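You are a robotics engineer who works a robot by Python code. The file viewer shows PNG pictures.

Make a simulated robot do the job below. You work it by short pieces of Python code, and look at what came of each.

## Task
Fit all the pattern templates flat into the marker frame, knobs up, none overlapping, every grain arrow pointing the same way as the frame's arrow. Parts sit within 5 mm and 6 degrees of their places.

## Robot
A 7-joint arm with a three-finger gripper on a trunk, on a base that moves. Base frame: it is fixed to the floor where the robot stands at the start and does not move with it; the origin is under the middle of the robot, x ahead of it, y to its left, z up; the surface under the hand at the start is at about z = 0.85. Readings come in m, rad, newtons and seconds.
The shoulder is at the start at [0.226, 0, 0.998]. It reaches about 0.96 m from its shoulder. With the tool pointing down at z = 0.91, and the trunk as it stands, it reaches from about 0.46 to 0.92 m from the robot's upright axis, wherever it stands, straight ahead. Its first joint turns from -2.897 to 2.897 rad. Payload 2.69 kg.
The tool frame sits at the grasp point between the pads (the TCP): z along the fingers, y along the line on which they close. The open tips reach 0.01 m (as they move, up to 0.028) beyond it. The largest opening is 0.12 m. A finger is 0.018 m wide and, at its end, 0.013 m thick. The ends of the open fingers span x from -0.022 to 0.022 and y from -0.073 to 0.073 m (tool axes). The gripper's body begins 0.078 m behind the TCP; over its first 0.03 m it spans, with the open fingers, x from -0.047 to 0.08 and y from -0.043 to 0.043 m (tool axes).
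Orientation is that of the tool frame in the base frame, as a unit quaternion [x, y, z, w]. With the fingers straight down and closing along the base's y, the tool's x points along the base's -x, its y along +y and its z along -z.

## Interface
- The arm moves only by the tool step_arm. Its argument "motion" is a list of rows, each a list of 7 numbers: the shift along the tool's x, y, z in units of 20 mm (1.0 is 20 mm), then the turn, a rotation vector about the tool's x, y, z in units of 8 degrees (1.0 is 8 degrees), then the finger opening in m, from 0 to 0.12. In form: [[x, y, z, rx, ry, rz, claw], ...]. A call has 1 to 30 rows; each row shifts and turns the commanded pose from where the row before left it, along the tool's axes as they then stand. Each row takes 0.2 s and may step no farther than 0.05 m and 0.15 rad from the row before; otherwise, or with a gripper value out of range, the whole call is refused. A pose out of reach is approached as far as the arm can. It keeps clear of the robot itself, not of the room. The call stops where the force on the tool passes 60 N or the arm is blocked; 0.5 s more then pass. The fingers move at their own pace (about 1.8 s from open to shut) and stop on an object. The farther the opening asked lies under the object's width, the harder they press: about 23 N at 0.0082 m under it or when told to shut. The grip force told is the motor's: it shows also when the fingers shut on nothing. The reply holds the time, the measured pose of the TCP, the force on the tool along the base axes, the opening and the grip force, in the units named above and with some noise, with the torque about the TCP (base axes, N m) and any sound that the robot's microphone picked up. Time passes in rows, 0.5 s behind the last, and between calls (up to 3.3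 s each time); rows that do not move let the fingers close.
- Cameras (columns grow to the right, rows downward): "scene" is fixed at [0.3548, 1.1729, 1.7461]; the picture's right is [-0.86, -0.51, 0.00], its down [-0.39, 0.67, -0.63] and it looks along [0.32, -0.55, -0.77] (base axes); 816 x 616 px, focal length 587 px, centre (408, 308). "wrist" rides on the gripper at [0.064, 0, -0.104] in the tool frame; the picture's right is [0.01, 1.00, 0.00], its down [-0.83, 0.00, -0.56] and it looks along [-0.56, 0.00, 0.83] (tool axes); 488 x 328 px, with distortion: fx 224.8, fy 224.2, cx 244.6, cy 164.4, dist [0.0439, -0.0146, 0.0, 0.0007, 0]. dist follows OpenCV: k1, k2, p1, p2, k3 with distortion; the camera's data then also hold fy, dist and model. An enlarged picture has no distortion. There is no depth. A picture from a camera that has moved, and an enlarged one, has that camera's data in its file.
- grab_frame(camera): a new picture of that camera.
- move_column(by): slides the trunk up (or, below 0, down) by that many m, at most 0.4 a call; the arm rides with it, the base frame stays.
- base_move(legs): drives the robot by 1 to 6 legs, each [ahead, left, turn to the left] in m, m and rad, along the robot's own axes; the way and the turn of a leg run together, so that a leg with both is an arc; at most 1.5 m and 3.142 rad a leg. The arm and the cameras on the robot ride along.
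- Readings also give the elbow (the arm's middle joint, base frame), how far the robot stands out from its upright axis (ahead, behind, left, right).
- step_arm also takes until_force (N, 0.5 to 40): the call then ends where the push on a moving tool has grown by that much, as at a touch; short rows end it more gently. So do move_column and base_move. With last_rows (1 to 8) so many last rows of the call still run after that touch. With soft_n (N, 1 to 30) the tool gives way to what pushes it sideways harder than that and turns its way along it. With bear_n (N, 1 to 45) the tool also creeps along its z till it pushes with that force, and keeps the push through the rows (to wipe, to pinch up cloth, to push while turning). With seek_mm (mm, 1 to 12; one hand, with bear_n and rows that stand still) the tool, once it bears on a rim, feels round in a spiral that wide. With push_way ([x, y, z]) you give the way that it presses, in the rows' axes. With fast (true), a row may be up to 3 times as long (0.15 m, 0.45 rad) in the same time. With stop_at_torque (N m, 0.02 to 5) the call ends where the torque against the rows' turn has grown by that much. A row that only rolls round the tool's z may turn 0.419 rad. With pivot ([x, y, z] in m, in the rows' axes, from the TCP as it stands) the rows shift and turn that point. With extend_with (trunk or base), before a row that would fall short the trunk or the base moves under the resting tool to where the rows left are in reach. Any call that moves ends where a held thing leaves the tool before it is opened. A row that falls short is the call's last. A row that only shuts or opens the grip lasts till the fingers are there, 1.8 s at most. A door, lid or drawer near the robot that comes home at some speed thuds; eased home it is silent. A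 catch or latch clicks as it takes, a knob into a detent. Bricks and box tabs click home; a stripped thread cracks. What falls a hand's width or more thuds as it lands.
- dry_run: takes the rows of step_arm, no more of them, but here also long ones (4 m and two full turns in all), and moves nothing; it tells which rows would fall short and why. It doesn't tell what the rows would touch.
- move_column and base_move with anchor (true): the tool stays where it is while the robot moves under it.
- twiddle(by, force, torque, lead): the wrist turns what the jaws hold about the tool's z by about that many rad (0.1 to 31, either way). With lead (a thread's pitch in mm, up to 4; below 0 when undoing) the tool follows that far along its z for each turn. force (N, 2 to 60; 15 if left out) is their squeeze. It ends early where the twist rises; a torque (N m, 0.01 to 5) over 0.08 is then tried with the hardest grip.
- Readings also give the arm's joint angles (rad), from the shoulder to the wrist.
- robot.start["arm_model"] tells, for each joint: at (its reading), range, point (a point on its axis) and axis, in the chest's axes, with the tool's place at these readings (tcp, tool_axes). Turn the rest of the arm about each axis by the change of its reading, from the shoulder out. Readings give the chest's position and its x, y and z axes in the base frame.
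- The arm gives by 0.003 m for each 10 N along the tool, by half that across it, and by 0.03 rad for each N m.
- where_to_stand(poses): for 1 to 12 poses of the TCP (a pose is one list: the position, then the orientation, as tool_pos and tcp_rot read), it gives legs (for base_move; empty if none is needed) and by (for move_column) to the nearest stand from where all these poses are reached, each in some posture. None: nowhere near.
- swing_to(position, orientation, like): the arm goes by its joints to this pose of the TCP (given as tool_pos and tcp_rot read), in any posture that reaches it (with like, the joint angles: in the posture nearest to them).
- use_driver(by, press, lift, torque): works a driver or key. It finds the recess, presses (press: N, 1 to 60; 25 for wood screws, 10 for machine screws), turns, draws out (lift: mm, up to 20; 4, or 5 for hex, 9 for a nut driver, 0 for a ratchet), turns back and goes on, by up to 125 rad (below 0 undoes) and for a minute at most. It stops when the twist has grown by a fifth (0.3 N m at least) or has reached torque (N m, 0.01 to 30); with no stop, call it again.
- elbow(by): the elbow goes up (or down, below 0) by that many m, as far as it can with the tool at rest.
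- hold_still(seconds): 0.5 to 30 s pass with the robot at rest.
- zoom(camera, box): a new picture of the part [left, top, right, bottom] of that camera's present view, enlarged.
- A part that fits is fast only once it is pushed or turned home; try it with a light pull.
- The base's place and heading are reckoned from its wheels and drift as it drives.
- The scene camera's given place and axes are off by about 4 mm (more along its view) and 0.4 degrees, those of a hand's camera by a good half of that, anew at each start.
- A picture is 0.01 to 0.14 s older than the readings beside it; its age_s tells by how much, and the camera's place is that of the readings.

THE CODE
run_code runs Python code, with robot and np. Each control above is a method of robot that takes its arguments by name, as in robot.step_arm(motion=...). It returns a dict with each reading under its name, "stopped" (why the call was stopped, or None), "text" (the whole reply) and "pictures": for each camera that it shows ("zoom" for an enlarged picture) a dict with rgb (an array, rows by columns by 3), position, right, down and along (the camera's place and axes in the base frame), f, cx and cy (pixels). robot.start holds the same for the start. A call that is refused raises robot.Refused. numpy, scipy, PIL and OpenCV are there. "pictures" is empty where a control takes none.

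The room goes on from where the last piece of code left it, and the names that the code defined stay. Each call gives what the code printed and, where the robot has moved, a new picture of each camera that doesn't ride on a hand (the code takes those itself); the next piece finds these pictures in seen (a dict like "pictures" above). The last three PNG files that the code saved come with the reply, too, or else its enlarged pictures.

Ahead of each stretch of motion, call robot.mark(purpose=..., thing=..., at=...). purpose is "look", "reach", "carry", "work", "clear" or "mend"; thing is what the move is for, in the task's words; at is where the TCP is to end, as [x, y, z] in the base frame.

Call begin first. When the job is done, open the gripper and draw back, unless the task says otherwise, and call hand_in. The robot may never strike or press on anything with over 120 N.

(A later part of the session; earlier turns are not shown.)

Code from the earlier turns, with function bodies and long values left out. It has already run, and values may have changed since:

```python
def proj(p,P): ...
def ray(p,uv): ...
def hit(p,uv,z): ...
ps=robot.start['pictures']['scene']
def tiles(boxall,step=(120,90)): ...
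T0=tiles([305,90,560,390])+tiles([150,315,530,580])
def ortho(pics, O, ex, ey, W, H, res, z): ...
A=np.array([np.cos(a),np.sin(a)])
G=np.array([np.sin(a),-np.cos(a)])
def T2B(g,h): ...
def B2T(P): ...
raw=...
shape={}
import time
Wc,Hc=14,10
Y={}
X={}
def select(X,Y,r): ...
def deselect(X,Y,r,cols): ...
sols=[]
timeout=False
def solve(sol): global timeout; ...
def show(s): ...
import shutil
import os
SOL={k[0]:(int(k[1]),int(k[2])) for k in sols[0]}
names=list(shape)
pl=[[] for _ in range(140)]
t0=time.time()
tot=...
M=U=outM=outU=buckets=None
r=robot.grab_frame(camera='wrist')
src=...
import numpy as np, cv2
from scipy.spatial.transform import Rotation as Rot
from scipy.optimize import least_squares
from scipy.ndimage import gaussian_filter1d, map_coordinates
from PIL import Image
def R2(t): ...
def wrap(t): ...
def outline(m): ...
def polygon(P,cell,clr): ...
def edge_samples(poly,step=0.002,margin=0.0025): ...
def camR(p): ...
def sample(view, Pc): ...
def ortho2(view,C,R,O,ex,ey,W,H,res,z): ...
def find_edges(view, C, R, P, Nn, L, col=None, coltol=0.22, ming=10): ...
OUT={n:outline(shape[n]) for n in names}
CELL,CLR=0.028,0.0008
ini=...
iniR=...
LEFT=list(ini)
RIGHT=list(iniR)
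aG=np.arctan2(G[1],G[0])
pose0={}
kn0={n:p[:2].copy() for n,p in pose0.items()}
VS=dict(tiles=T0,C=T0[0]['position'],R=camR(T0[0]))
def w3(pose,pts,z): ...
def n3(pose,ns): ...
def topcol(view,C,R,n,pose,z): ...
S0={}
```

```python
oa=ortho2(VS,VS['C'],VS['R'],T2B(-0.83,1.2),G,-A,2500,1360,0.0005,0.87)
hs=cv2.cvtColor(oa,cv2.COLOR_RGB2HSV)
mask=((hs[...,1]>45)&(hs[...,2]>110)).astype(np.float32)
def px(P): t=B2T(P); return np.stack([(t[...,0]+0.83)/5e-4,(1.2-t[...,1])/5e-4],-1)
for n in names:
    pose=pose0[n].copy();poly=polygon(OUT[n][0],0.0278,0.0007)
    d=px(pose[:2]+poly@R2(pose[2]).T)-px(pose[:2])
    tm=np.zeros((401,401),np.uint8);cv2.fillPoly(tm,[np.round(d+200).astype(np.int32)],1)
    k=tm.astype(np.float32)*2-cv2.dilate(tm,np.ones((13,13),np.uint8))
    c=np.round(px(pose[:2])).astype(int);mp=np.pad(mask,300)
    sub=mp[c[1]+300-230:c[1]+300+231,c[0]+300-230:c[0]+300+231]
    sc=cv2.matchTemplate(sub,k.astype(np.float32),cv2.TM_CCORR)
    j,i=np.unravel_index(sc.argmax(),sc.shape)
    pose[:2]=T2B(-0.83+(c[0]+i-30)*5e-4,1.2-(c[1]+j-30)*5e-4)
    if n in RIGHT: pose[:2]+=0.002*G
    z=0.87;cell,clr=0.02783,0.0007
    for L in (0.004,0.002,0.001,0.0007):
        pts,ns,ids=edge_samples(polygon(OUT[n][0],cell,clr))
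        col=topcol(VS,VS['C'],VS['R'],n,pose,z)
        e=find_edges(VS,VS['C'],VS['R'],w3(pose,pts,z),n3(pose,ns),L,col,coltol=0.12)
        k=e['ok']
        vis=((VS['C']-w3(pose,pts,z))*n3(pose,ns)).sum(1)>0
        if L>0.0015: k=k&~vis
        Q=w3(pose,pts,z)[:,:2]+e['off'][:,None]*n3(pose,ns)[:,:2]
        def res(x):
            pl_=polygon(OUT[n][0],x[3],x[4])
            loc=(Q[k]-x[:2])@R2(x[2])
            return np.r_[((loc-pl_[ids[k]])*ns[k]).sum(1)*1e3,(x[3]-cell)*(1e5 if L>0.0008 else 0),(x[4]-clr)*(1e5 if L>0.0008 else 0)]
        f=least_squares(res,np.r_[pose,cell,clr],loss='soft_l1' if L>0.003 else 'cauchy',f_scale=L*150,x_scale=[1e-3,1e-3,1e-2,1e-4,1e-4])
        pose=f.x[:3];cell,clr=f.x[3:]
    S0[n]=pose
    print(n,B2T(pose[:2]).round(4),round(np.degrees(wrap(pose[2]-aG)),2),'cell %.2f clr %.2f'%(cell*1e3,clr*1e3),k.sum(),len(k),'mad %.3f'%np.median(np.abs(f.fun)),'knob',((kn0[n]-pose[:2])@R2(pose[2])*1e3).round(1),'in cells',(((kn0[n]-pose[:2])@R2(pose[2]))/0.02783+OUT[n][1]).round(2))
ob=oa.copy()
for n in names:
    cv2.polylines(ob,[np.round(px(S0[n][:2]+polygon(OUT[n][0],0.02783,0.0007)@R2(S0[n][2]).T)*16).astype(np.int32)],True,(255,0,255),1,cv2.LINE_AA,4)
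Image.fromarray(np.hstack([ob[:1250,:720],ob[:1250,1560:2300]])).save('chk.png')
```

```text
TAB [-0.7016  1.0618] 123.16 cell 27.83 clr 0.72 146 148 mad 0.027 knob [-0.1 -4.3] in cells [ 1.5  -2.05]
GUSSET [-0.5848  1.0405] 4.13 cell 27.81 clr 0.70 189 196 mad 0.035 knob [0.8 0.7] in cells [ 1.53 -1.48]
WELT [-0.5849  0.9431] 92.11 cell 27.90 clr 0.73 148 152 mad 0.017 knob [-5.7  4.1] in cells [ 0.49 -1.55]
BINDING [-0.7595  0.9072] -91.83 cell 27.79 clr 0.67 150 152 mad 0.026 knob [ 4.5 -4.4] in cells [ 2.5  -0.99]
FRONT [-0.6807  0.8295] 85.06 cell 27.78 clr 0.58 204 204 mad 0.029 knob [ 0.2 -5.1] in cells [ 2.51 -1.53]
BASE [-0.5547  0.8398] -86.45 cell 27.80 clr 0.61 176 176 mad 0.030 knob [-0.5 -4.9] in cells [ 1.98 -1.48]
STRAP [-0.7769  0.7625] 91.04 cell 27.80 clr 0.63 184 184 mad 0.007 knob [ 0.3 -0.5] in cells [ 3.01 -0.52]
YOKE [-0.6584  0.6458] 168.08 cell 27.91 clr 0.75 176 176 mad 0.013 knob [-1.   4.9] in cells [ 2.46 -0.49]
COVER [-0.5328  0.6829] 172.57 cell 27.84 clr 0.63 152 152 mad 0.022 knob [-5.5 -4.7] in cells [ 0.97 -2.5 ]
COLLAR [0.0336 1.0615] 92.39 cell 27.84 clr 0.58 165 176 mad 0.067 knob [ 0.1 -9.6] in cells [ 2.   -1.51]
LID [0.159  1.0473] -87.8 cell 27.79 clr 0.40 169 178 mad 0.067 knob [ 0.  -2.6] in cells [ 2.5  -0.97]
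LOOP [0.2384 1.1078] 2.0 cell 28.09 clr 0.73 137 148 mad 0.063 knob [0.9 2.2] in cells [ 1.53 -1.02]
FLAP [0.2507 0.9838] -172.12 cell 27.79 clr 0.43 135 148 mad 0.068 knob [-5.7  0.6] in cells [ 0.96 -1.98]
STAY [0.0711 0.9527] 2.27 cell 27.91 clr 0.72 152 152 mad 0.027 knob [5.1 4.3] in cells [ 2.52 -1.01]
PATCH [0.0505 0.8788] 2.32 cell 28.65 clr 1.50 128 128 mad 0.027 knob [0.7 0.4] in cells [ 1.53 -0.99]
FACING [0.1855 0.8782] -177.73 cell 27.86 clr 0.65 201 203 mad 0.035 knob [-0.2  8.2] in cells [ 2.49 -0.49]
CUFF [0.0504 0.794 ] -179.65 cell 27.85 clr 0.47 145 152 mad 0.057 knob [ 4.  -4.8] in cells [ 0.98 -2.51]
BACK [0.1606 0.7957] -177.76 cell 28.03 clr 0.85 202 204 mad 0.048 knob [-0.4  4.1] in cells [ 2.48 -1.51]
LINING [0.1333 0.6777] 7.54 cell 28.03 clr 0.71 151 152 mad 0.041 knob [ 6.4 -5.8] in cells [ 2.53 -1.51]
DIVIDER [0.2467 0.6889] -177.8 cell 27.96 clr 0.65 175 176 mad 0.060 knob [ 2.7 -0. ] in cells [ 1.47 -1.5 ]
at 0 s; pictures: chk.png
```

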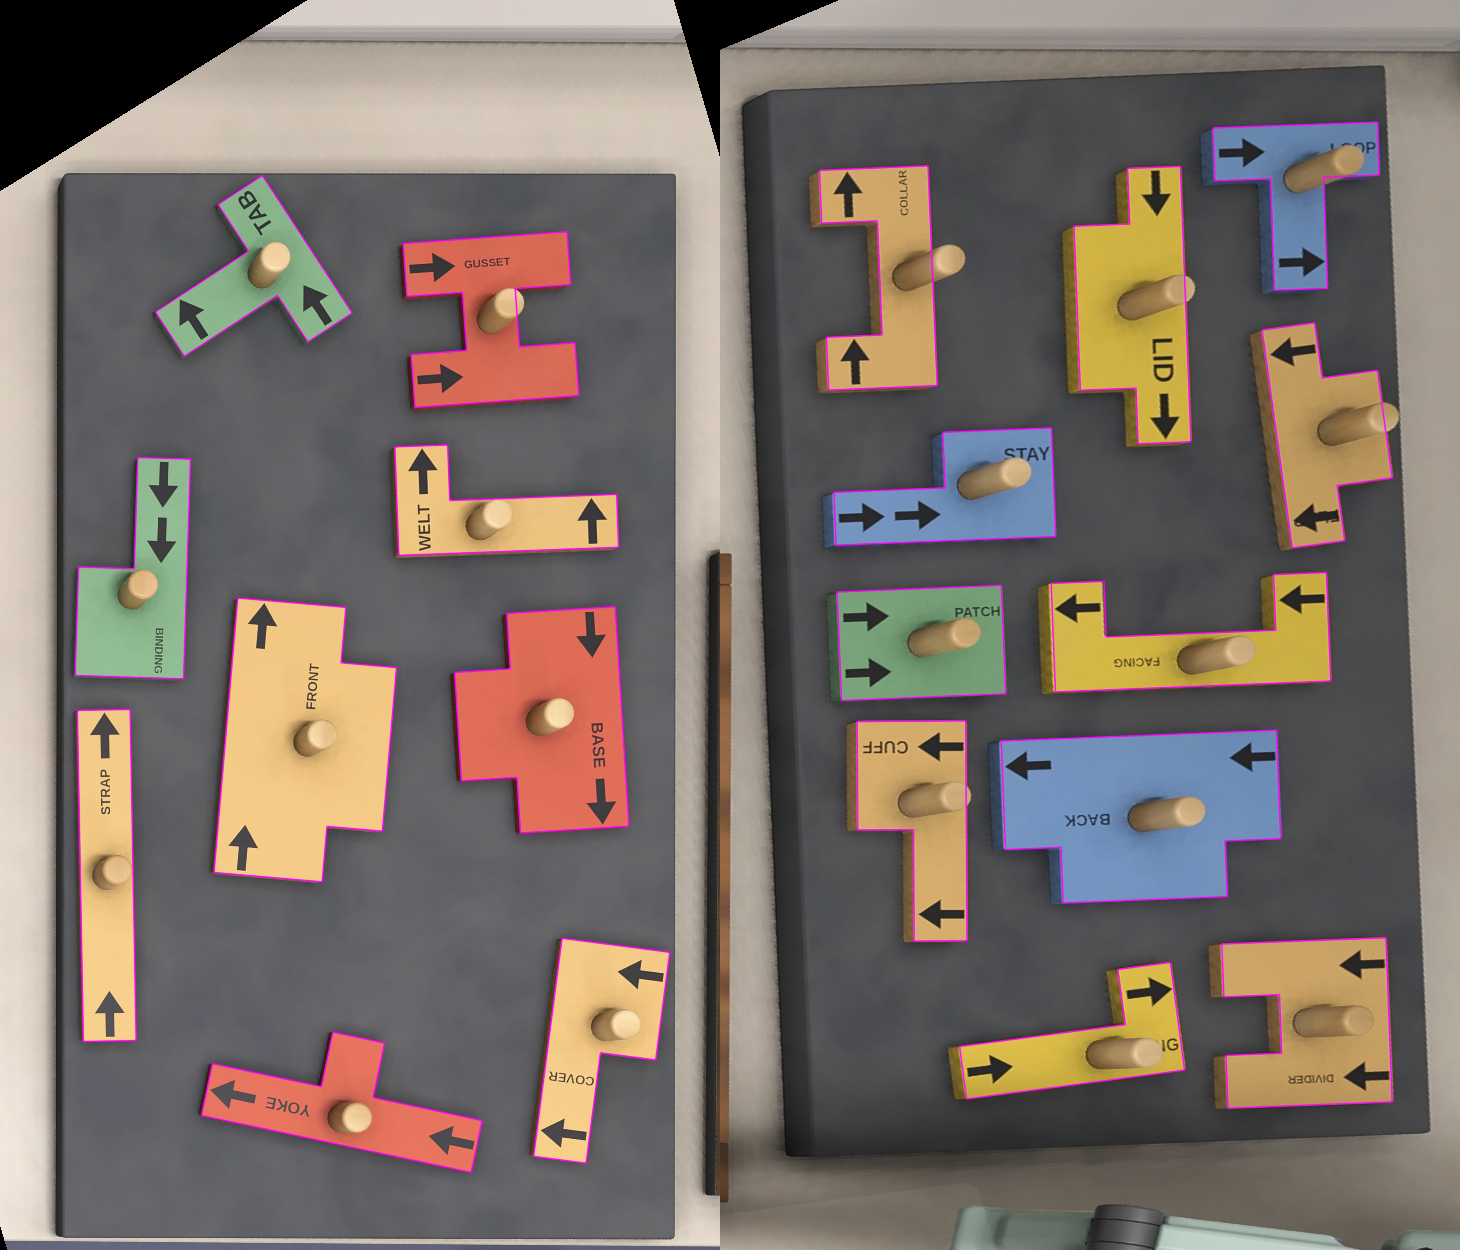

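```python
def wview(zoom=3,rows=None):
    w,h=488/zoom,328/zoom
    xs=np.linspace(0,488-w,int(np.ceil(zoom*1.12)));ys=np.linspace(0,275-h,int(np.ceil(zoom*275/328*1.15)))
    ts=[]
    for y in ys:
        for x in xs:
            ts.append(robot.zoom(camera='wrist',box=[float(x),float(y),float(x+w),float(y+h)])['pictures']['zoom'])
    return dict(tiles=ts,C=np.array(ts[0]['position']),R=camR(ts[0]))
t0=time.time();W0=wview();print(time.time()-t0,len(W0['tiles']))
for t in W0['tiles']: print({k:(v.shape if k=='rgb' else v) for k,v in t.items() if k not in('right','down')})
for uv,z in [((105,487),0.85),((362,92),0.85),((228,603),0.0),((420,0),0.85)]:
    print(uv,B2T(hit(ps,np.array(uv),z)).round(3))
for z in (1.0,1.05,1.1,1.2): print(z,B2T(hit(ps,np.array((356,0)),z)).round(3))
Image.fromarray(robot.zoom(camera='scene',box=[540,0,700,205])['pictures']['zoom']['rgb']).save('z.png')
Image.fromarray(robot.zoom(camera='scene',box=[60,440,300,616])['pictures']['zoom']['rgb']).save('z2.png')
Image.fromarray(ortho2(W0,W0['C'],W0['R'],T2B(-0.45,1.05),G,-A,1500,1000,0.0005,0.865)).save('ow.png')
```

```text
9.514353513717651 12
{'position': array([0.4529, 0.25  , 1.1719]), 'along': array([ 0.5566,  0.0047, -0.8308]), 'f': 683.6, 'cx': 727.2, 'cy': 490.5, 'age_s': 0.102, 'rgb': (327, 488, 3)}
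{'position': array([0.4529, 0.25  , 1.1719]), 'along': array([ 0.5566,  0.0047, -0.8308]), 'f': 682.6, 'cx': 407.6, 'cy': 491.8, 'age_s': 0.102, 'rgb': (327, 488, 3)}
{'position': array([0.4529, 0.25  , 1.1719]), 'along': array([ 0.5566,  0.0047, -0.8308]), 'f': 684.0, 'cx': 83.9, 'cy': 492.4, 'age_s': 0.102, 'rgb': (327, 488, 3)}
{'position': array([0.4529, 0.25  , 1.1719]), 'along': array([ 0.5566,  0.0047, -0.8308]), 'f': 683.6, 'cx': -234.0, 'cy': 490.0, 'age_s': 0.102, 'rgb': (327, 488, 3)}
{'position': array([0.4529, 0.25  , 1.1719]), 'along': array([ 0.5566,  0.0047, -0.8308]), 'f': 677.1, 'cx': 724.1, 'cy': 244.0, 'age_s': 0.102, 'rgb': (327, 488, 3)}
{'position': array([0.4529, 0.25  , 1.1719]), 'along': array([ 0.5566,  0.0047, -0.8308]), 'f': 674.6, 'cx': 406.0, 'cy': 243.7, 'age_s': 0.102, 'rgb': (327, 488, 3)}
{'position': array([0.4529, 0.25  , 1.1719]), 'along': array([ 0.5566,  0.0047, -0.8308]), 'f': 674.1, 'cx': 86.1, 'cy': 243.8, 'age_s': 0.102, 'rgb': (327, 488, 3)}
{'position': array([0.4529, 0.25  , 1.1719]), 'along': array([ 0.5566,  0.0047, -0.8308]), 'f': 677.6, 'cx': -231.3, 'cy': 243.9, 'age_s': 0.102, 'rgb': (327, 488, 3)}
{'position': array([0.4529, 0.25  , 1.1719]), 'along': array([ 0.5566,  0.0047, -0.8308]), 'f': 681.1, 'cx': 726.5, 'cy': -4.0, 'age_s': 0.102, 'rgb': (327, 488, 3)}
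{'position': array([0.4529, 0.25  , 1.1719]), 'along': array([ 0.5566,  0.0047, -0.8308]), 'f': 678.5, 'cx': 406.9, 'cy': -4.0, 'age_s': 0.102, 'rgb': (327, 488, 3)}
{'position': array([0.4529, 0.25  , 1.1719]), 'along': array([ 0.5566,  0.0047, -0.8308]), 'f': 678.5, 'cx': 85.0, 'cy': -4.0, 'age_s': 0.102, 'rgb': (327, 488, 3)}
{'position': array([0.4529, 0.25  , 1.1719]), 'along': array([ 0.5566,  0.0047, -0.8308]), 'f': 681.6, 'cx': -233.9, 'cy': -4.0, 'age_s': 0.102, 'rgb': (327, 488, 3)}
(105, 487) [-0.835  1.19 ]
(362, 92) [0.366 1.18 ]
(228, 603) [-0.818  1.208]
(420, 0) [0.975 1.18 ]
1.0 [0.584 1.264]
1.05 [0.474 1.221]
1.1 [0.364 1.179]
1.2 [0.145 1.094]
at 0 s; pictures: z.png, z2.png, ow.png
```

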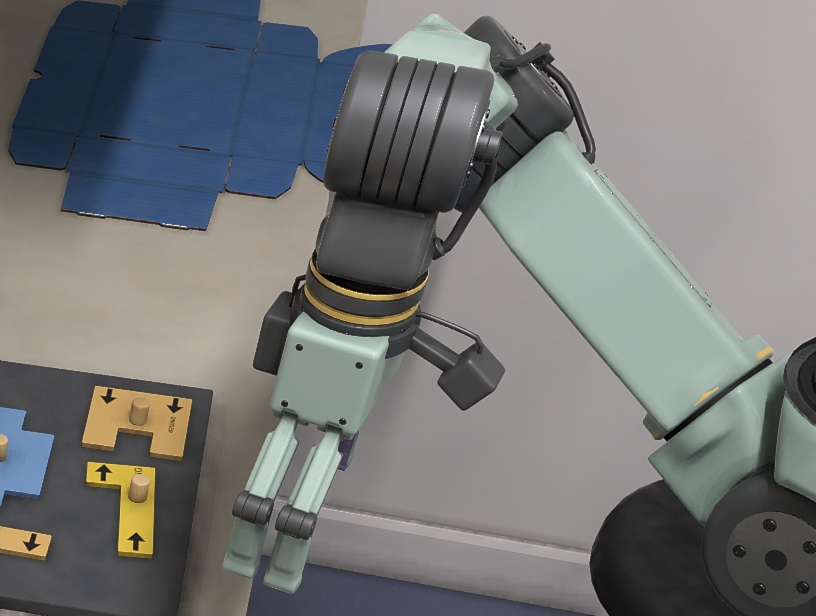

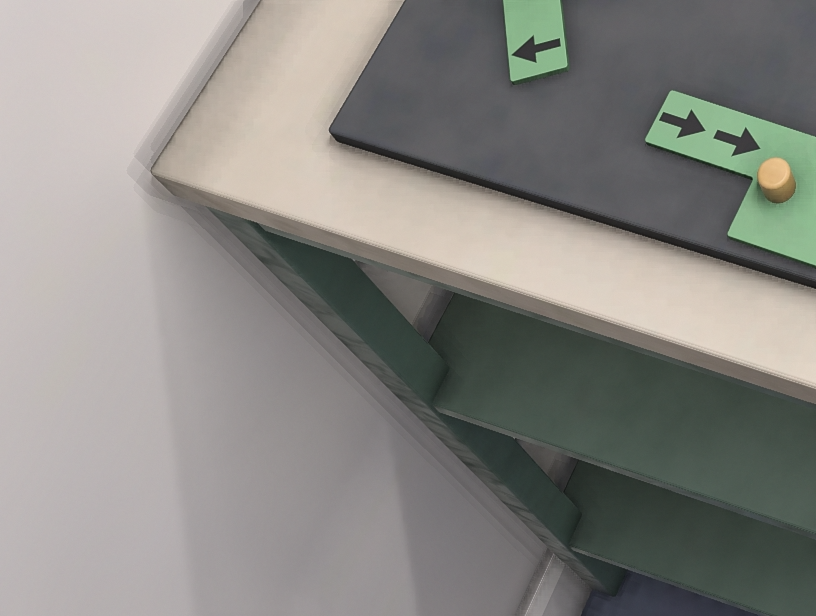

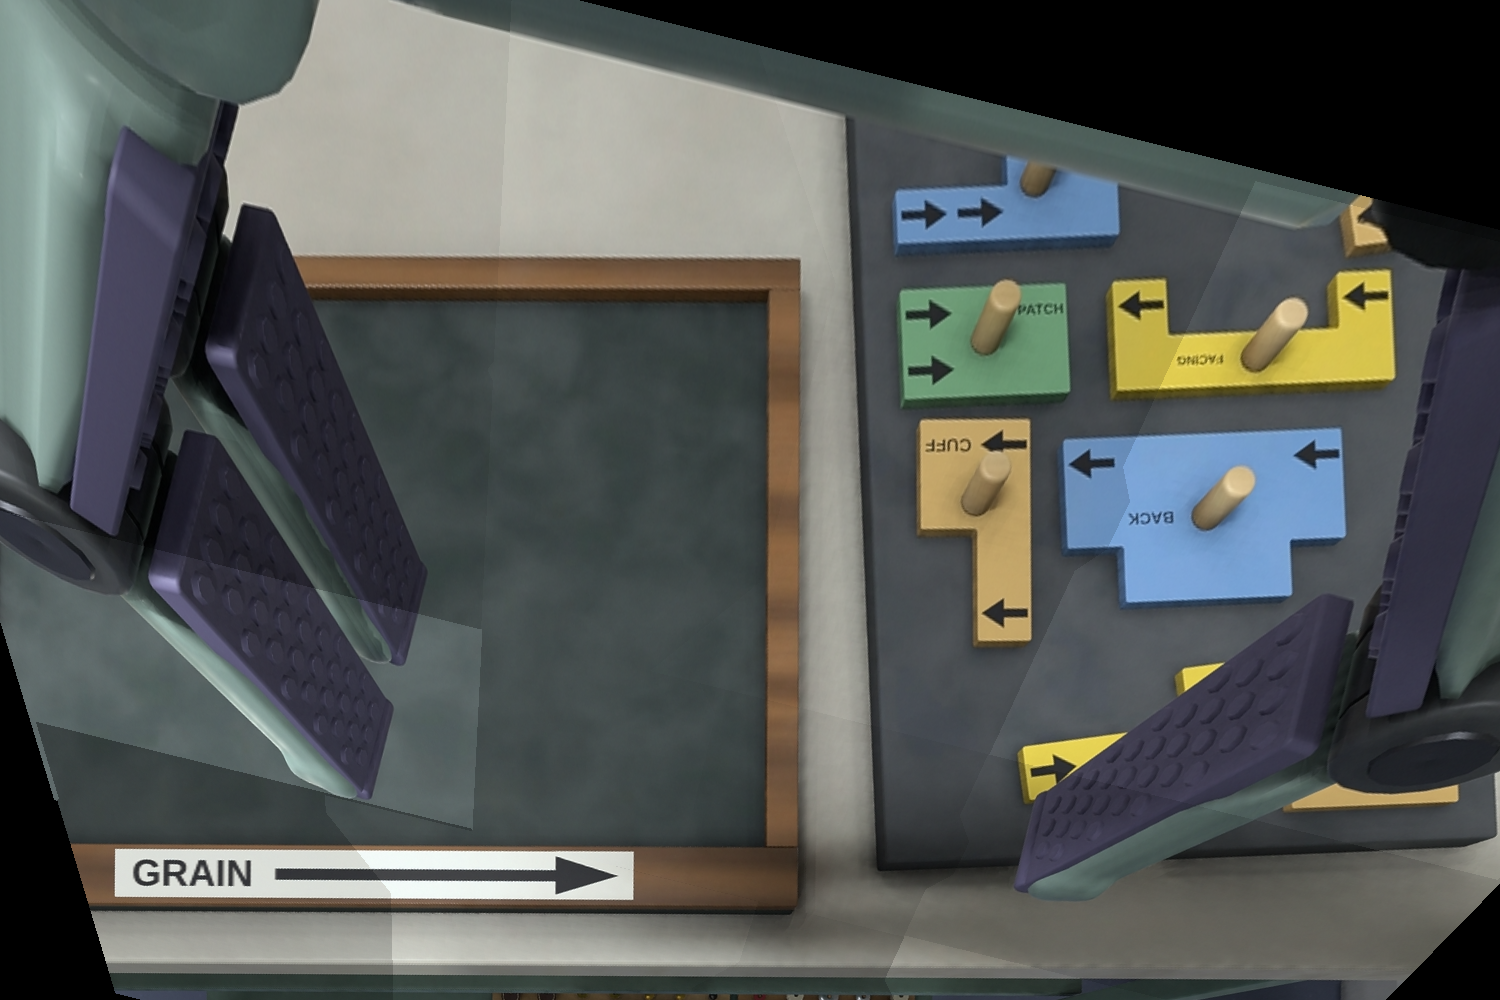

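```python
src=r'''
def chroma(c): c=np.asarray(c,float); return c/np.maximum(c.sum(-1,keepdims=True),1)
def find2(view,T,P,Nn,L,col,Lmax=None,ctol=0.035,ming=9,polar=True,strong=False):
    # T: 4x4 camera pose in the points' frame. Finds the step from the top face (chroma col) outward.
    C=T[:3,3];R=T[:3,:3]
    fmax=np.median([t['f'] for t in view['tiles']])
    Pc=(P-C)@R;Nc=Nn@R;Tc=np.cross([0,0,1.],Nn)@R
    q=lambda X:X[:,:2]/X[:,2:]
    dn=(q(Pc+1e-4*Nc)-q(Pc))/1e-4*fmax;dt=(q(Pc+1e-4*Tc)-q(Pc));dt/=np.linalg.norm(dt,axis=1)[:,None]
    sc=np.abs(dn[:,0]*dt[:,1]-dn[:,1]*dt[:,0])
    L=np.broadcast_to(L,len(P))
    ds=np.clip(1/np.maximum(sc,1)/2,2e-5,1e-3)           # half a pixel per step
    n=int(min(np.max(L/ds),120))+9
    si=np.arange(-n,n+1);s=si[None,:]*ds[:,None]
    tt=np.array([-.0006,-.0003,0,.0003,.0006])
    X=Pc[:,None,None,:]+s[:,:,None,None]*Nc[:,None,None,:]+tt[None,None,:,None]*Tc[:,None,None,:]
    c,ok=sample(view,X.reshape(len(P),-1,3));c=c.reshape(len(P),len(si),len(tt),3).mean(2)
    lum=c@np.array([.3,.5,.2],np.float32)
    dl=gaussian_filter1d(lum,1.4,axis=1,order=1)*2
    g=np.linalg.norm(gaussian_filter1d(c,1.4,axis=1,order=1),axis=2)*2
    cs=gaussian_filter1d(c,1.0,axis=1);k=5
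    a=np.roll(cs,k,1);b=np.roll(cs,-k,1)
    pk=(g>np.roll(g,1,1))&(g>=np.roll(g,-1,1))&(g>ming*0.45)&(np.abs(s)<=L[:,None]+ds[:,None]);pk[:,:k]=False;pk[:,-k:]=False
    pk&=np.linalg.norm(a-b,axis=2)>ming
    score=np.minimum(g,60 if strong else 18)*np.exp(-0.7*(s/(L[:,None]+ds[:,None]))**2)
    if col is not None:
        ea=np.linalg.norm(chroma(a)-chroma(col),axis=2);eb=np.linalg.norm(chroma(b)-chroma(col),axis=2)
        pk&=(ea<ctol)&(a.sum(2)>0.5*np.sum(col));score=score*np.exp(-0.7*(ea/ctol)**2)
        if polar: pk&=(dl<0)|(eb>ea+0.05)
        if strong: pk&=(eb>ea+0.03)|(b.sum(2)<0.6*a.sum(2))
    score=np.where(pk,score,0);j=score.argmax(1);i=np.arange(len(P))
    good=ok&(score[i,j]>0);j=np.clip(j,1,len(si)-2)
    den=2*(g[i,j-1]-2*g[i,j]+g[i,j+1]);d=np.where(np.abs(den)>1e-6,(g[i,j-1]-g[i,j+1])/np.where(np.abs(den)>1e-6,den,1),0)
    off=s[i,j]+np.clip(d,-1,1)*ds
    Q=Pc+off[:,None]*Nc
    return dict(off=off,ok=good,ray=Q/Q[:,2:],px=1/np.maximum(sc,1),g=g[i,j],seen=ok,cin=a[i,j],cout=b[i,j])
def SE3(p=(0,0,0),r=(0,0,0)):
    T=np.eye(4);T[:3,:3]=Rot.from_rotvec(r).as_matrix();T[:3,3]=p;return T
def mk(C,R): T=np.eye(4);T[:3,:3]=R;T[:3,3]=C;return T
def d6(x): return SE3(x[:3],x[3:6])
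def log6(T): return np.r_[T[:3,3],Rot.from_matrix(T[:3,:3]).as_rotvec()]
def P2(pose,z): return SE3([pose[0],pose[1],z],[0,0,pose[2]])
inv=np.linalg.inv
def lineres(T,ray,P,Nn):
    # T camera pose in the object's frame; signed distance of the rays' hits from the model edges
    d=ray@T[:3,:3].T;t=(P[:,2]-T[2,3])/d[:,2]
    return ((T[:3,3]+t[:,None]*d-P)*Nn).sum(1)
'''
open('lib2.py','w').write(src);exec(src)
# local origin at the knob
KN={}
for n in names:
    k=((kn0[n]-S0[n][:2])@R2(S0[n][2]))/0.02783+OUT[n][1];KN[n]=np.round(k*2)/2
POLY={n:OUT[n][0]+OUT[n][1]-KN[n] for n in names}
SP={n:np.r_[S0[n][:2]+R2(S0[n][2])@((KN[n]-OUT[n][1])*0.02783),S0[n][2]] for n in names}
COLS={n:topcol(VS,VS['C'],VS['R'],n,S0[n],0.87) for n in names}
TS=mk(VS['C'],VS['R'])
obs={}
for n in names:
    pts,ns,ids=edge_samples(polygon(POLY[n],0.02783,0.0007));P=np.c_[pts,0*pts[:,0]];Nn=np.c_[ns,0*pts[:,0]]
    T=inv(P2(SP[n],0.87))@TS
    wside=((T[:3,3]-P)*Nn).sum(1)/T[2,3]*0.004
    e=find2(VS,T,P,Nn,0.0007,COLS[n])
    k=e['ok']&((wside<0.0001)|(wside>0.0012))
    obs[n]=dict(ray=e['ray'][k],ids=ids[k],Nn=Nn[k],px=e['px'][k],face=(wside[k]>0.0012))
def res(x):
    Tc=TS.copy();Tc[:3,:3]=Rot.from_rotvec([x[0],x[1],0]).as_matrix()@Tc[:3,:3]
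    out=[]
    for i,n in enumerate(names):
        o=obs[n];poly=polygon(POLY[n],0.028,x[4]);P=np.c_[poly[o['ids']],np.zeros(len(o['ids']))]
        r=lineres(inv(P2(x[6+3*i:9+3*i],x[2] if n in LEFT else x[3]))@Tc,o['ray'],P,o['Nn'])+o['face']*x[5]
        out.append(r/o['px'])
    return np.concatenate(out)
x0=np.r_[0,0,0.87,0.87,0.0007,0,np.concatenate([SP[n] for n in names])]
f=least_squares(res,x0,loss='cauchy',f_scale=0.3,x_scale=1e-3)
print(np.degrees(f.x[:2]),f.x[2:6],np.median(np.abs(f.fun)))
cov=inv(f.jac.T@f.jac)*0.15**2;print(np.sqrt(np.diag(cov))[:6])
xs0=f.x.copy()
print({n:KN[n].tolist() for n in names})
```

```text
[ 0.29419009 -0.08867476] [ 8.62885607e-01  8.63152334e-01  6.91922305e-04 -3.02357524e-05] 0.05940180268366545
[9.74066058e-05 1.16441445e-04 1.17228167e-04 2.26814089e-04
 8.70573739e-06 1.72646798e-05]
{'TAB': [1.5, -2.0], 'GUSSET': [1.5, -1.5], 'WELT': [0.5, -1.5], 'BINDING': [2.5, -1.0], 'FRONT': [2.5, -1.5], 'BASE': [2.0, -1.5], 'STRAP': [3.0, -0.5], 'YOKE': [2.5, -0.5], 'COVER': [1.0, -2.5], 'COLLAR': [2.0, -1.5], 'LID': [2.5, -1.0], 'LOOP': [1.5, -1.0], 'FLAP': [1.0, -2.0], 'STAY': [2.5, -1.0], 'PATCH': [1.5, -1.0], 'FACING': [2.5, -0.5], 'CUFF': [1.0, -2.5], 'BACK': [2.5, -1.5], 'LINING': [2.5, -1.5], 'DIVIDER': [1.5, -1.5]}
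at 0 s; pictures: none, as the robot has not moved
```

```python
TS2=TS.copy();TS2[:3,:3]=Rot.from_rotvec([xs0[0],xs0[1],0]).as_matrix()@TS[:3,:3]
SP={n:xs0[6+3*i:9+3*i].copy() for i,n in enumerate(names)}
ZT=0.863
oF=ortho2(VS,TS2[:3,3],TS2[:3,:3],T2B(-0.48,0.95),G,-A,2400,1900,0.0002,0.86)
def crop4(im,cs,w=350):
    t=[cv2.resize(im[y:y+w,x:x+w],None,fx=2,fy=2,interpolation=cv2.INTER_CUBIC) for x,y in cs]
    return np.vstack([np.hstack(t[:2]),np.hstack(t[2:])])
Image.fromarray(crop4(oF,[(0,0),(2000,0),(0,1500),(2000,1500)])).save('f4.png')
z=robot.zoom(camera='wrist',box=[190,95,271,150]);z2=robot.zoom(camera='wrist',box=[225,205,306,260]);z3=robot.zoom(camera='wrist',box=[150,185,231,240]);z4=robot.zoom(camera='wrist',box=[100,195,181,250])
Image.fromarray(np.vstack([np.hstack([q['pictures']['zoom']['rgb'][:320,:470] for q in pr]) for pr in ((z,z2),(z3,z4))])).save('wz.png')
```

```text
at 0 s; pictures: f4.png, wz.png
```

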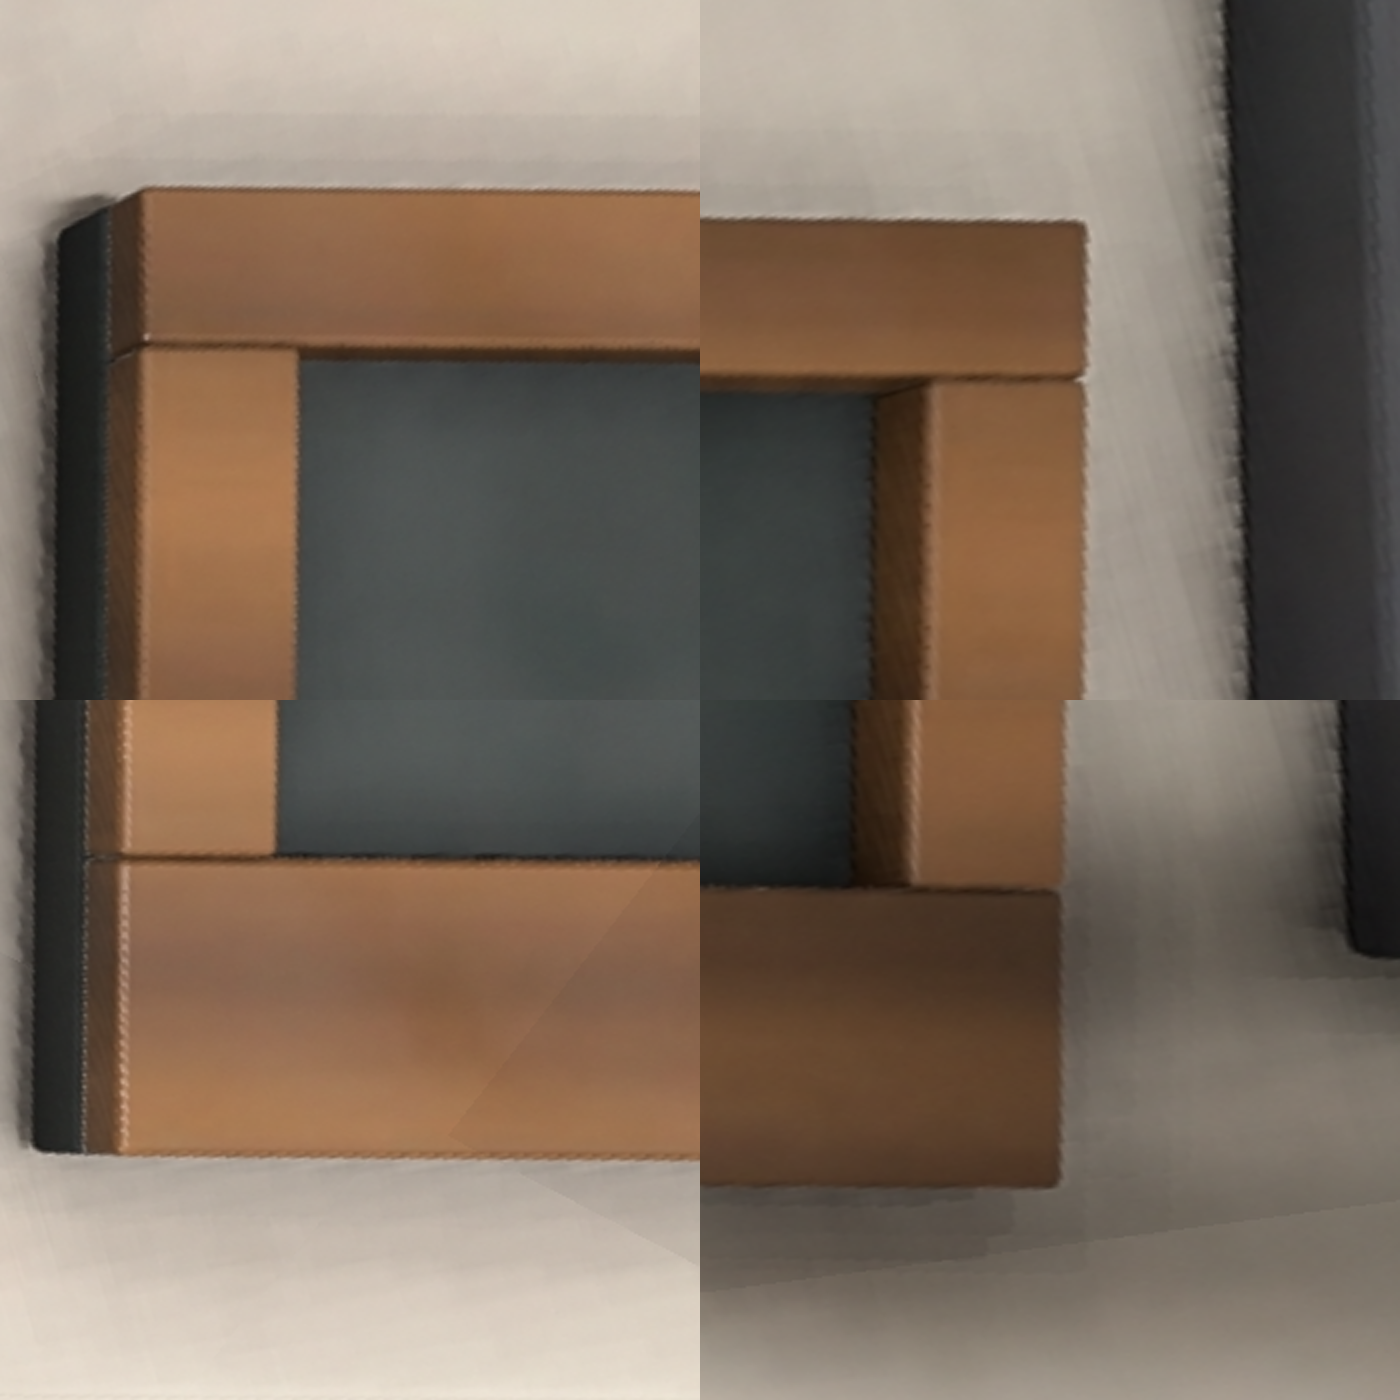

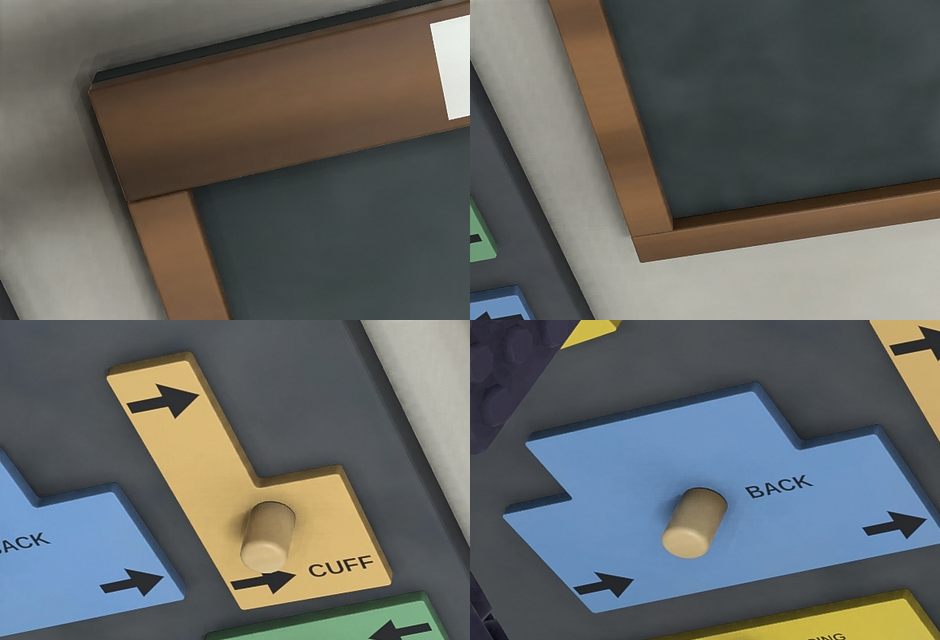

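```python
src=r'''
from matplotlib.path import Path as _P
'''
src=r'''
PAR=dict(cell=0.028,clr=0.0007,th=0.004,bev=0.0,a=0.3945,b=0.2825,w=0.016,w2=0.030,hr=0.005,bevr=0.0005,kr=0.0075,kh=0.019)
WOOD=np.array([150.,103,65])
def frame_geom(p):
    a,b,w,w2=p['a']/2,p['b']/2,p['w'],p['w2']
    return np.array([[-a,0],[a,0],[0,b],[0,-b],[-a-w,0],[a+w,0],[0,b+w],[0,-b-w2]])
FN=np.array([[1,0],[-1,0],[0,-1],[0,1],[-1,0],[1,0],[0,1],[0,-1.]])
def model_pts(n,step=0.0025):
    if n=='frame':
        g=frame_geom(PAR);pts=[];ids=[]
        for i in range(8):
            h=(0.135 if i in(0,1,4,5) else 0.19)
            t=np.arange(-h,h,step*1.6);tv=np.abs(FN[i][::-1])
            pts.append(g[i]+t[:,None]*tv);ids+= [i]*len(t)
        ids=np.array(ids);return np.vstack(pts),FN[ids],ids
    return edge_samples(polygon(POLY[n],PAR['cell'],PAR['clr']),step)
def inpoly(poly,Q,m=0.0):
    c=(poly*1e3).astype(np.float32)
    lo=poly.min(0)-m;hi=poly.max(0)+m
    out=np.zeros(len(Q),bool)
    for i in np.nonzero(((Q>=lo)&(Q<=hi)).all(1))[0]: out[i]=cv2.pointPolygonTest(c,(float(Q[i,0]*1e3),float(Q[i,1]*1e3)),True)>-m*1e3
    return out
def occluded(Pw,Cw,objs,me,Ttool=None,width=None,m=0.002):
    occ=np.zeros(len(Pw),bool);d=Cw-Pw
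    for n,T in objs.items():
        if n=='frame' or np.linalg.norm(Pw[:,:2]-T[:2,3],axis=1).min()>0.13: continue
        Ti=inv(T);Pl=Pw@Ti[:3,:3].T+Ti[:3,3];dl=d@Ti[:3,:3].T;dl=dl/dl[:,2:]
        for z in np.linspace(0,PAR['kh'],8):
            occ|=(np.linalg.norm((Pl+dl*(z-Pl[:,2:]))[:,:2],axis=1)<PAR['kr']+m)&(z>=Pl[:,2]-0.001)
        if n!=me and np.median(Pl[:,2])<-0.0025:
            poly=polygon(POLY[n],PAR['cell'],0)
            for z in (0,-PAR['th']): occ|=inpoly(poly,(Pl+dl*(z-Pl[:,2:]))[:,:2],m)
    if Ttool is not None:
        Ti=inv(Ttool);Pl=Pw@Ti[:3,:3].T+Ti[:3,3];dl=d@Ti[:3,:3].T;dl=dl/dl[:,2:]
        tip=0.028-0.018*(width/0.12)**2
        for z in np.arange(tip,-0.1,-0.003):
            Q=Pl+dl*(z-Pl[:,2:]);y=np.abs(Q[:,1]);hx=np.where(Q[:,1]>0,0.0225,0.0095)+m
            if z>tip-0.03: lo,hi=width/2,width/2+0.015
            elif z>-0.078:
                s=np.clip((tip-0.045-z)/0.055,0,1);c=width/2*(1-s)+0.02*s;lo,hi=c-0.002,c+0.026;hx=hx+0.002
            else: lo,hi=-1,0.05;hx=0.03
            occ|=(y>lo-m)&(y<hi+m)&(np.abs(Q[:,0])<hx)
    return occ
def observe(view,Tc,objs,n,L,Ttool=None,width=None,maxd=0.45):
    pts,ns,ids=model_pts(n);P=np.c_[pts,0*pts[:,0]];Nn=np.c_[ns,0*pts[:,0]]
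    To=objs[n];T=inv(To)@Tc
    ta=((T[:3,3]-P)*Nn).sum(1)/T[2,3]
    th=PAR['hr'] if n=='frame' else PAR['th'];ws=ta*th
    Pc=(P-T[:3,3])@T[:3,:3]
    k=(Pc[:,2]>0.02)&(np.linalg.norm(Pc,axis=1)<maxd)&(ta>-1.6)
    if Ttool is not None: k&=(np.abs(Pc[:,0]/Pc[:,2])<1.06)&(Pc[:,1]/Pc[:,2]>-0.72)&(Pc[:,1]/Pc[:,2]<0.46)
    coarse=L>0.0012
    face=ws>0.0001
    if not coarse: k&=~face|(ws>0.0012)
    if k.sum()<4: return None
    k[k]=~occluded(P[k]@To[:3,:3].T+To[:3,3],Tc[:3,3],objs,n,Ttool,width,m=0.0015+L*0.5)
    if k.sum()<4: return None
    P,Nn,ids,ta,face,ws=P[k],Nn[k],ids[k],ta[k],face[k],ws[k]
    bottom=face&(coarse|((n=='frame')&(ids>=4)))
    P[bottom,2]=-th
    Ls=np.where(face&~bottom,np.minimum(L,ws*0.55),L)
    e=find2(view,T,P,Nn,Ls,WOOD if n=='frame' else COLS[n]*0.8,ctol=0.07 if (coarse or n=='frame') else 0.05,strong=coarse)
    k=e['ok']
    if n=='frame': k&=~(bottom|~face)|(np.linalg.norm(chroma(e['cout'])-chroma(e['cin']),axis=1)>0.03)|(e['cout'].sum(1)<0.7*e['cin'].sum(1))
    if k.sum()<4: return None
    return dict(n=n,ray=e['ray'][k],P=P[k],Nn=Nn[k],ids=ids[k],ta=ta[k],face=face[k],bottom=bottom[k],px=e['px'][k],off=e['off'][k],tot=int(e['seen'].sum()))
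def obsres(o,T,p=None):
    # metres; T = camera in the object's frame
    P=o['P']
    if p is not None:
        g=frame_geom(p) if o['n']=='frame' else polygon(POLY[o['n']],p['cell'],p['clr'])
        P=np.c_[g[o['ids']],-1.0*o['bottom']*(p['hr'] if o['n']=='frame' else p['th'])]
    else: p=PAR
    r=p['bevr'] if o['n']=='frame' else p['bev'];t=np.abs(o['ta'])
    bias=np.where(o['face']&~o['bottom'],0.293*r*(t-1),-r*(1+t-np.sqrt(1+t*t)))
    return lineres(T,o['ray'],P,o['Nn'])-bias
def sig(o): return np.sqrt((0.25*o['px'])**2+0.00008**2)*2
def pnp(view,Tc,objs,use,Ls,Ttool=None,width=None,prior=(0.003,0.006)):
    T0=Tc.copy();rel=None if Ttool is None else inv(Tc)@Ttool
    for L in Ls:
        O=[o for o in (observe(view,Tc,objs,n,L,None if rel is None else Tc@rel,width) for n in use) if o]
        Ti={o['n']:inv(objs[o['n']]) for o in O};sg=[np.sqrt(sig(o)**2+(L*0.25*(L>0.0008))**2) for o in O]
        def res(x):
            T=T0@d6(x)
            return np.concatenate([obsres(o,Ti[o['n']]@T)/s for o,s in zip(O,sg)])
        x=irls(res,log6(inv(T0)@Tc),np.zeros(6),np.r_[[prior[0]]*3,[prior[1]]*3])[0];Tc=T0@d6(x)
    return Tc,O
def irls(res,x,x0,sp,it=8,extra=None):
    x=x.copy()
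    for _ in range(it):
        r=res(x);J=np.stack([(res(x+1e-6*e)-r)/1e-6 for e in np.eye(len(x))],1)
        w=1/(1+(r/1.0)**2)**(1 if _<3 else 1.5)
        H=J.T@(w[:,None]*J)+np.diag(1/sp**2);g=J.T@(w*r)+(x-x0)/sp**2
        if extra is not None:
            re=extra(x);Je=np.stack([(extra(x+1e-6*e)-re)/1e-6 for e in np.eye(len(x))],1);H+=Je.T@Je;g+=Je.T@re
        dx=-np.linalg.solve(H,g);x+=dx
        if _>3 and np.abs(dx).max()<3e-6: break
    return x,np.sqrt(np.diag(inv(H))),res(x),H
'''
open('lib3.py','w').write(src);exec(src)
OBJ={n:P2(SP[n],ZT) for n in names}
cF=T2B(-0.48+(30+400+22.5+0)*0.001/2+0.0,0)  # rough
gl=-0.48+0.0288;gr=-0.48+0.4+0.022;ht=0.95-0.0362;hb=0.95-0.3-0.0175
fp=np.r_[T2B((gl+gr)/2,(ht+hb)/2),aG-np.radians(0.45)];zr=0.86
PAR['a']=gr-gl;PAR['b']=ht-hb;print(PAR['a'],PAR['b'])
OBJ['frame']=P2(fp,zr)
for L in (0.002,0.001):
    oS=observe(VS,TS2,OBJ,'frame',L,maxd=3)
    def res(x):
        p=dict(PAR,a=x[3],b=x[4],w=x[5],w2=x[6],hr=x[7]);return obsres(oS,inv(P2(x[:3],zr))@TS2,p)/sig(oS)
    x0=np.r_[fp,PAR['a'],PAR['b'],PAR['w'],PAR['w2'],PAR['hr']]
    x,sd,r,_=irls(res,x0,x0,np.full(8,0.01));fp=x[:3];PAR.update(a=x[3],b=x[4],w=x[5],w2=x[6],hr=x[7]);OBJ['frame']=P2(fp,zr)
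    print(x.round(5),np.median(np.abs(r)),[(i,int((oS['ids']==i).sum()),round(float(np.median((r*sig(oS))[oS['ids']==i])*1e3),2)) for i in range(8) if (oS['ids']==i).any()])
TW0=mk(W0['C'],W0['R'])
def tool_T(r): return mk(np.array(r['tool_pos']),Rot.from_quat(r['tcp_rot']).as_matrix())
Tt0=tool_T(robot.start)
print(inv(Tt0)@TW0)
Tc,O=pnp(W0,TW0,OBJ,['BACK','CUFF','PATCH','FACING','STAY','LINING'],(0.006,0.003,0.0015,0.001),Tt0,0.12,prior=(0.01,0.01))
print(log6(inv(TW0)@Tc).round(4),(Tc[:3,3]-TW0[:3,3]).round(4))
for o in O: r=obsres(o,inv(OBJ[o['n']])@Tc);print(o['n'],len(r),o['tot'],(np.median(np.abs(r))*1e3).round(3),(np.median(r[o['face']])*1e3).round(2),(np.median(r[~o['face']])*1e3).round(2))
oW=observe(W0,Tc,OBJ,'frame',0.004,Tt0,0.12);r=obsres(oW,inv(OBJ['frame'])@Tc)
print([(i,int((oW['ids']==i).sum()),round(float(np.median(r[oW['ids']==i])*1e3),2)) for i in range(8) if (oW['ids']==i).any()])
```

```text
0.39320000000000005 0.2813
[ 0.69085  0.4329  -1.33425  0.39658  0.28501  0.01233  0.02975  0.01115] 0.14674399249150608 [(0, 68, 0.0), (2, 95, -0.0), (3, 95, -0.01), (4, 59, -0.01), (5, 68, -0.0), (6, 95, -0.0), (7, 95, -0.0)]
[ 0.69072  0.43297 -1.33437  0.39637  0.28482  0.01253  0.02974  0.01083] 0.12291026225088106 [(0, 68, 0.0), (3, 95, -0.0), (4, 60, -0.0), (5, 68, 0.0), (6, 95, -0.01), (7, 95, 0.0)]
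[[ 0.0045133  -0.83078144 -0.55658048  0.0632    ]
 [ 0.9999864   0.00229565  0.00468225  0.001     ]
 [-0.00261221 -0.55659405  0.8307805  -0.1042    ]
 [ 0.          0.          0.          1.        ]]
[ 0.0005  0.0014  0.0003  0.0001 -0.0004  0.0034] [0.0013 0.0005 0.0005]
numpy/_core/fromnumeric.py:3860: RuntimeWarning: Mean of empty slice.
  return _methods._mean(a, axis=axis, dtype=dtype,
numpy/_core/_methods.py:144: RuntimeWarning: invalid value encountered in scalar divide
  ret = ret.dtype.type(ret / rcount)
LINING 16 25 0.06 nan -0.02
[(3, 40, -0.74), (7, 41, -0.5)]
at 0 s; pictures: none, as the robot has not moved
```

```python
s=open('lib2.py').read().replace("(a.sum(2)>0.5*np.sum(col))","(a.sum(2)>0.3*np.sum(col))");open('lib2.py','w').write(s);exec(s)
s=open('lib3.py').read().replace("maxd=0.45):","maxd=None):\n    maxd=maxd or view.get('maxd',0.33)");open('lib3.py','w').write(s);exec(s)
VS['maxd']=3;W0['maxd']=0.7
PAR.update(a=0.3935,b=0.2815,hr=0.0045);fp=np.r_[T2B((gl+gr)/2,(ht+hb)/2),aG-np.radians(0.45)];OBJ['frame']=P2(fp,zr)
def edgesum(o,r): return [(i,int((o['ids']==i).sum()),round(float(np.median(r[o['ids']==i])*1e3),2)) for i in np.unique(o['ids']).tolist()]
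for L in (0.002,0.0013,0.001):
    oS=observe(VS,TS2,OBJ,'frame',L)
    def res(x):
        p=dict(PAR,a=x[3],b=x[4],w=x[5],w2=x[6],hr=x[7]);return obsres(oS,inv(P2(x[:3],zr))@TS2,p)/sig(oS)
    x0=np.r_[fp,PAR['a'],PAR['b'],PAR['w'],PAR['w2'],PAR['hr']]
    x,sd,r,_=irls(res,x0,x0,np.r_[np.full(5,0.01),0.001,0.001,0.001]);fp=x[:3];PAR.update(a=x[3],b=x[4],w=x[5],w2=x[6],hr=x[7]);OBJ['frame']=P2(fp,zr)
    print(x.round(5),np.median(np.abs(r)),edgesum(oS,r*sig(oS)))
Tc,O=pnp(W0,TW0,OBJ,['BACK','CUFF','PATCH','FACING','STAY','LINING'],(0.006,0.003,0.0015,0.001),Tt0,0.12,prior=(0.01,0.01))
print(log6(inv(TW0)@Tc).round(4),(Tc[:3,3]-TW0[:3,3]).round(4))
for o in O: r=obsres(o,inv(OBJ[o['n']])@Tc);print(o['n'],len(r),o['tot'],edgesum(o,r))
oW=observe(W0,Tc,OBJ,'frame',0.004,Tt0,0.12);r=obsres(oW,inv(OBJ['frame'])@Tc)
print(edgesum(oW,r))
```

```text
[ 0.69017  0.43333 -1.33425  0.39548  0.28389  0.01346  0.02975  0.00782] 0.17445946190160272 [(0, 68, 0.03), (1, 66, -0.01), (2, 95, -0.02), (3, 95, -0.01), (4, 60, 1.01), (5, 68, -0.01), (6, 95, -0.02), (7, 95, -0.0)]
[ 0.69019  0.43331 -1.33424  0.39552  0.28393  0.01342  0.02975  0.0079 ] 0.16394461954945327 [(0, 68, 0.03), (1, 66, -0.01), (2, 95, -0.01), (3, 95, -0.0), (4, 61, 0.99), (5, 68, -0.02), (6, 95, -0.01), (7, 95, -0.0)]
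[ 0.68976  0.43356 -1.33435  0.39477  0.28322  0.01413  0.02975  0.00836] 0.1301564117061734 [(0, 68, 0.0), (3, 95, -0.0), (4, 60, -0.01), (5, 68, -0.0), (6, 95, 0.0), (7, 95, 0.0)]
[-0.007   0.0001  0.0054 -0.0054  0.0018  0.0018] [ 0.0031 -0.007  -0.0045]
BACK 84 131 [(3, 54, 0.02), (4, 20, -0.04), (6, 10, 0.02)]
CUFF 64 123 [(1, 43, -0.02), (2, 20, 0.02), (5, 1, -2.64)]
PATCH 42 62 [(1, 32, -0.01), (2, 10, -0.04)]
FACING 35 35 [(6, 8, -0.07), (7, 27, 0.06)]
[(1, 68, 0.38), (2, 53, -1.75), (3, 40, -1.33), (5, 68, -0.31), (6, 56, 0.09), (7, 64, 0.36)]
at 0 s; pictures: none, as the robot has not moved
```

```python
s=open('lib2.py').read().replace("if strong: pk&=(eb>ea+0.03)|(b.sum(2)<0.6*a.sum(2))",
 "st=np.broadcast_to(strong,len(P))[:,None]\n        cd=np.linalg.norm(chroma(a)-chroma(b),axis=2)\n        pk&=(st==0)|((eb>ea+0.035)&(cd>0.05))|((st==1)&(b.sum(2)<0.6*a.sum(2)))").replace("np.minimum(g,60 if strong else 18)","np.minimum(g,18)")
open('lib2.py','w').write(s);exec(s)
s=open('lib3.py').read().replace("strong=coarse)","strong=np.where(bottom,2,1*coarse))").replace("ctol=0.07 if (coarse or n=='frame') else 0.05","ctol=np.where(bottom,0.11,0.07)[:,None]").replace("(ta>-1.6)","(ta>-2.0)")
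s+=r'''
def dbg(view,Tc,objs,O,cen,fn,half=(0.16,0.12),res=0.00025,z=None):
    F=objs['frame'];ex,ey=F[:2,0],F[:2,1];z=F[2,3] if z is None else z
    O0=np.array(cen[:2])-half[0]*ex+half[1]*ey
    im=ortho2(view,Tc[:3,3],Tc[:3,:3],O0,ex,-ey,int(2*half[0]/res),int(2*half[1]/res),res,z)
    for o in O:
        d=o['ray']@Tc[:3,:3].T;Q=Tc[:3,3]+d*((z-Tc[2,3])/d[:,2])[:,None]
        r=obsres(o,inv(objs[o['n']])@Tc)
        for q,ri in zip(Q,r):
            u=((q[:2]-O0)@ex/res,-(q[:2]-O0)@ey/res)
            cv2.circle(im,(int(u[0]*8),int(u[1]*8)),12,(0,255,0) if abs(ri)<0.0003 else (255,0,255),-1,cv2.LINE_AA,3)
    if fn: Image.fromarray(im).save(fn)
    return im
'''
open('lib3.py','w').write(s);exec(s)
PAR.update(a=0.3935,b=0.2815,hr=0.005);fp=np.r_[T2B((gl+gr)/2,(ht+hb)/2),aG-np.radians(0.45)];OBJ['frame']=P2(fp,zr)
for L in (0.002,0.0013,0.001):
    oS=observe(VS,TS2,OBJ,'frame',L)
    def res(x):
        p=dict(PAR,a=x[3],b=x[4],w=x[5],w2=x[6],hr=x[7]);return obsres(oS,inv(P2(x[:3],zr))@TS2,p)/sig(oS)
    x0=np.r_[fp,PAR['a'],PAR['b'],PAR['w'],PAR['w2'],PAR['hr']]
    x,sd,r,_=irls(res,x0,x0,np.r_[np.full(5,0.01),0.001,0.001,0.001]);fp=x[:3];PAR.update(a=x[3],b=x[4],w=x[5],w2=x[6],hr=x[7]);OBJ['frame']=P2(fp,zr)
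    print(x.round(5),np.median(np.abs(r)),edgesum(oS,r*sig(oS)))
Tc,O=pnp(W0,TW0,OBJ,['BACK','CUFF','PATCH','FACING','STAY','LINING'],(0.005,0.003,0.0015,0.001),Tt0,0.12,prior=(0.005,0.006))
print(log6(inv(TW0)@Tc).round(4),(Tc[:3,3]-TW0[:3,3]).round(4))
for o in O: r=obsres(o,inv(OBJ[o['n']])@Tc);print(o['n'],len(r),o['tot'],edgesum(o,r))
oW=observe(W0,Tc,OBJ,'frame',0.004,Tt0,0.12);r=obsres(oW,inv(OBJ['frame'])@Tc)
print(edgesum(oW,r))
_=dbg(W0,Tc,OBJ,O+[oW],T2B(0.03,0.78),'d.png',half=(0.26,0.2),res=0.0004,z=ZT)
```

```text
[ 0.6888   0.43417 -1.33442  0.39326  0.28164  0.01572  0.02975  0.00583] 0.1616935862463884 [(0, 68, 0.05), (1, 67, -0.04), (2, 95, -0.02), (3, 95, -0.01), (4, 67, 0.05), (5, 68, -0.03), (6, 95, -0.03), (7, 95, -0.0)]
[ 0.68882  0.43415 -1.33443  0.39329  0.28166  0.0157   0.02975  0.00588] 0.14848135178042177 [(0, 68, 0.05), (1, 67, -0.04), (2, 95, -0.02), (3, 95, -0.01), (4, 67, 0.05), (5, 68, -0.03), (6, 95, -0.02), (7, 95, -0.0)]
[ 0.68866  0.43423 -1.33421  0.39297  0.28138  0.01595  0.02976  0.00565] 0.1468773578426496 [(0, 68, -0.01), (1, 68, -0.01), (2, 95, 0.01), (3, 95, -0.01), (4, 67, 0.0), (5, 68, -0.02), (6, 95, 0.0), (7, 95, 0.0)]
[-0.0064  0.0014  0.0066 -0.0036 -0.0001  0.0024] [ 0.0049 -0.0063 -0.0047]
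BACK 124 124 [(0, 4, -0.01), (1, 1, -0.08), (3, 53, 0.03), (4, 20, -0.06), (5, 10, -0.03), (6, 10, 0.05), (7, 26, -0.07)]
CUFF 123 123 [(0, 9, -0.08), (1, 43, 0.01), (2, 20, 0.04), (3, 20, 0.01), (4, 10, 0.06), (5, 21, 0.02)]
PATCH 61 61 [(0, 19, 0.01), (1, 32, -0.01), (2, 10, -0.04)]
FACING 32 32 [(6, 7, -0.01), (7, 25, 0.15)]
LINING 27 27 [(2, 17, -0.12), (3, 9, 0.05), (4, 1, -0.0)]
[(1, 68, -1.15), (2, 54, 0.23), (3, 40, -0.1), (5, 68, -0.06), (6, 56, -0.25), (7, 83, -0.05)]
at 0 s; pictures: d.png
```

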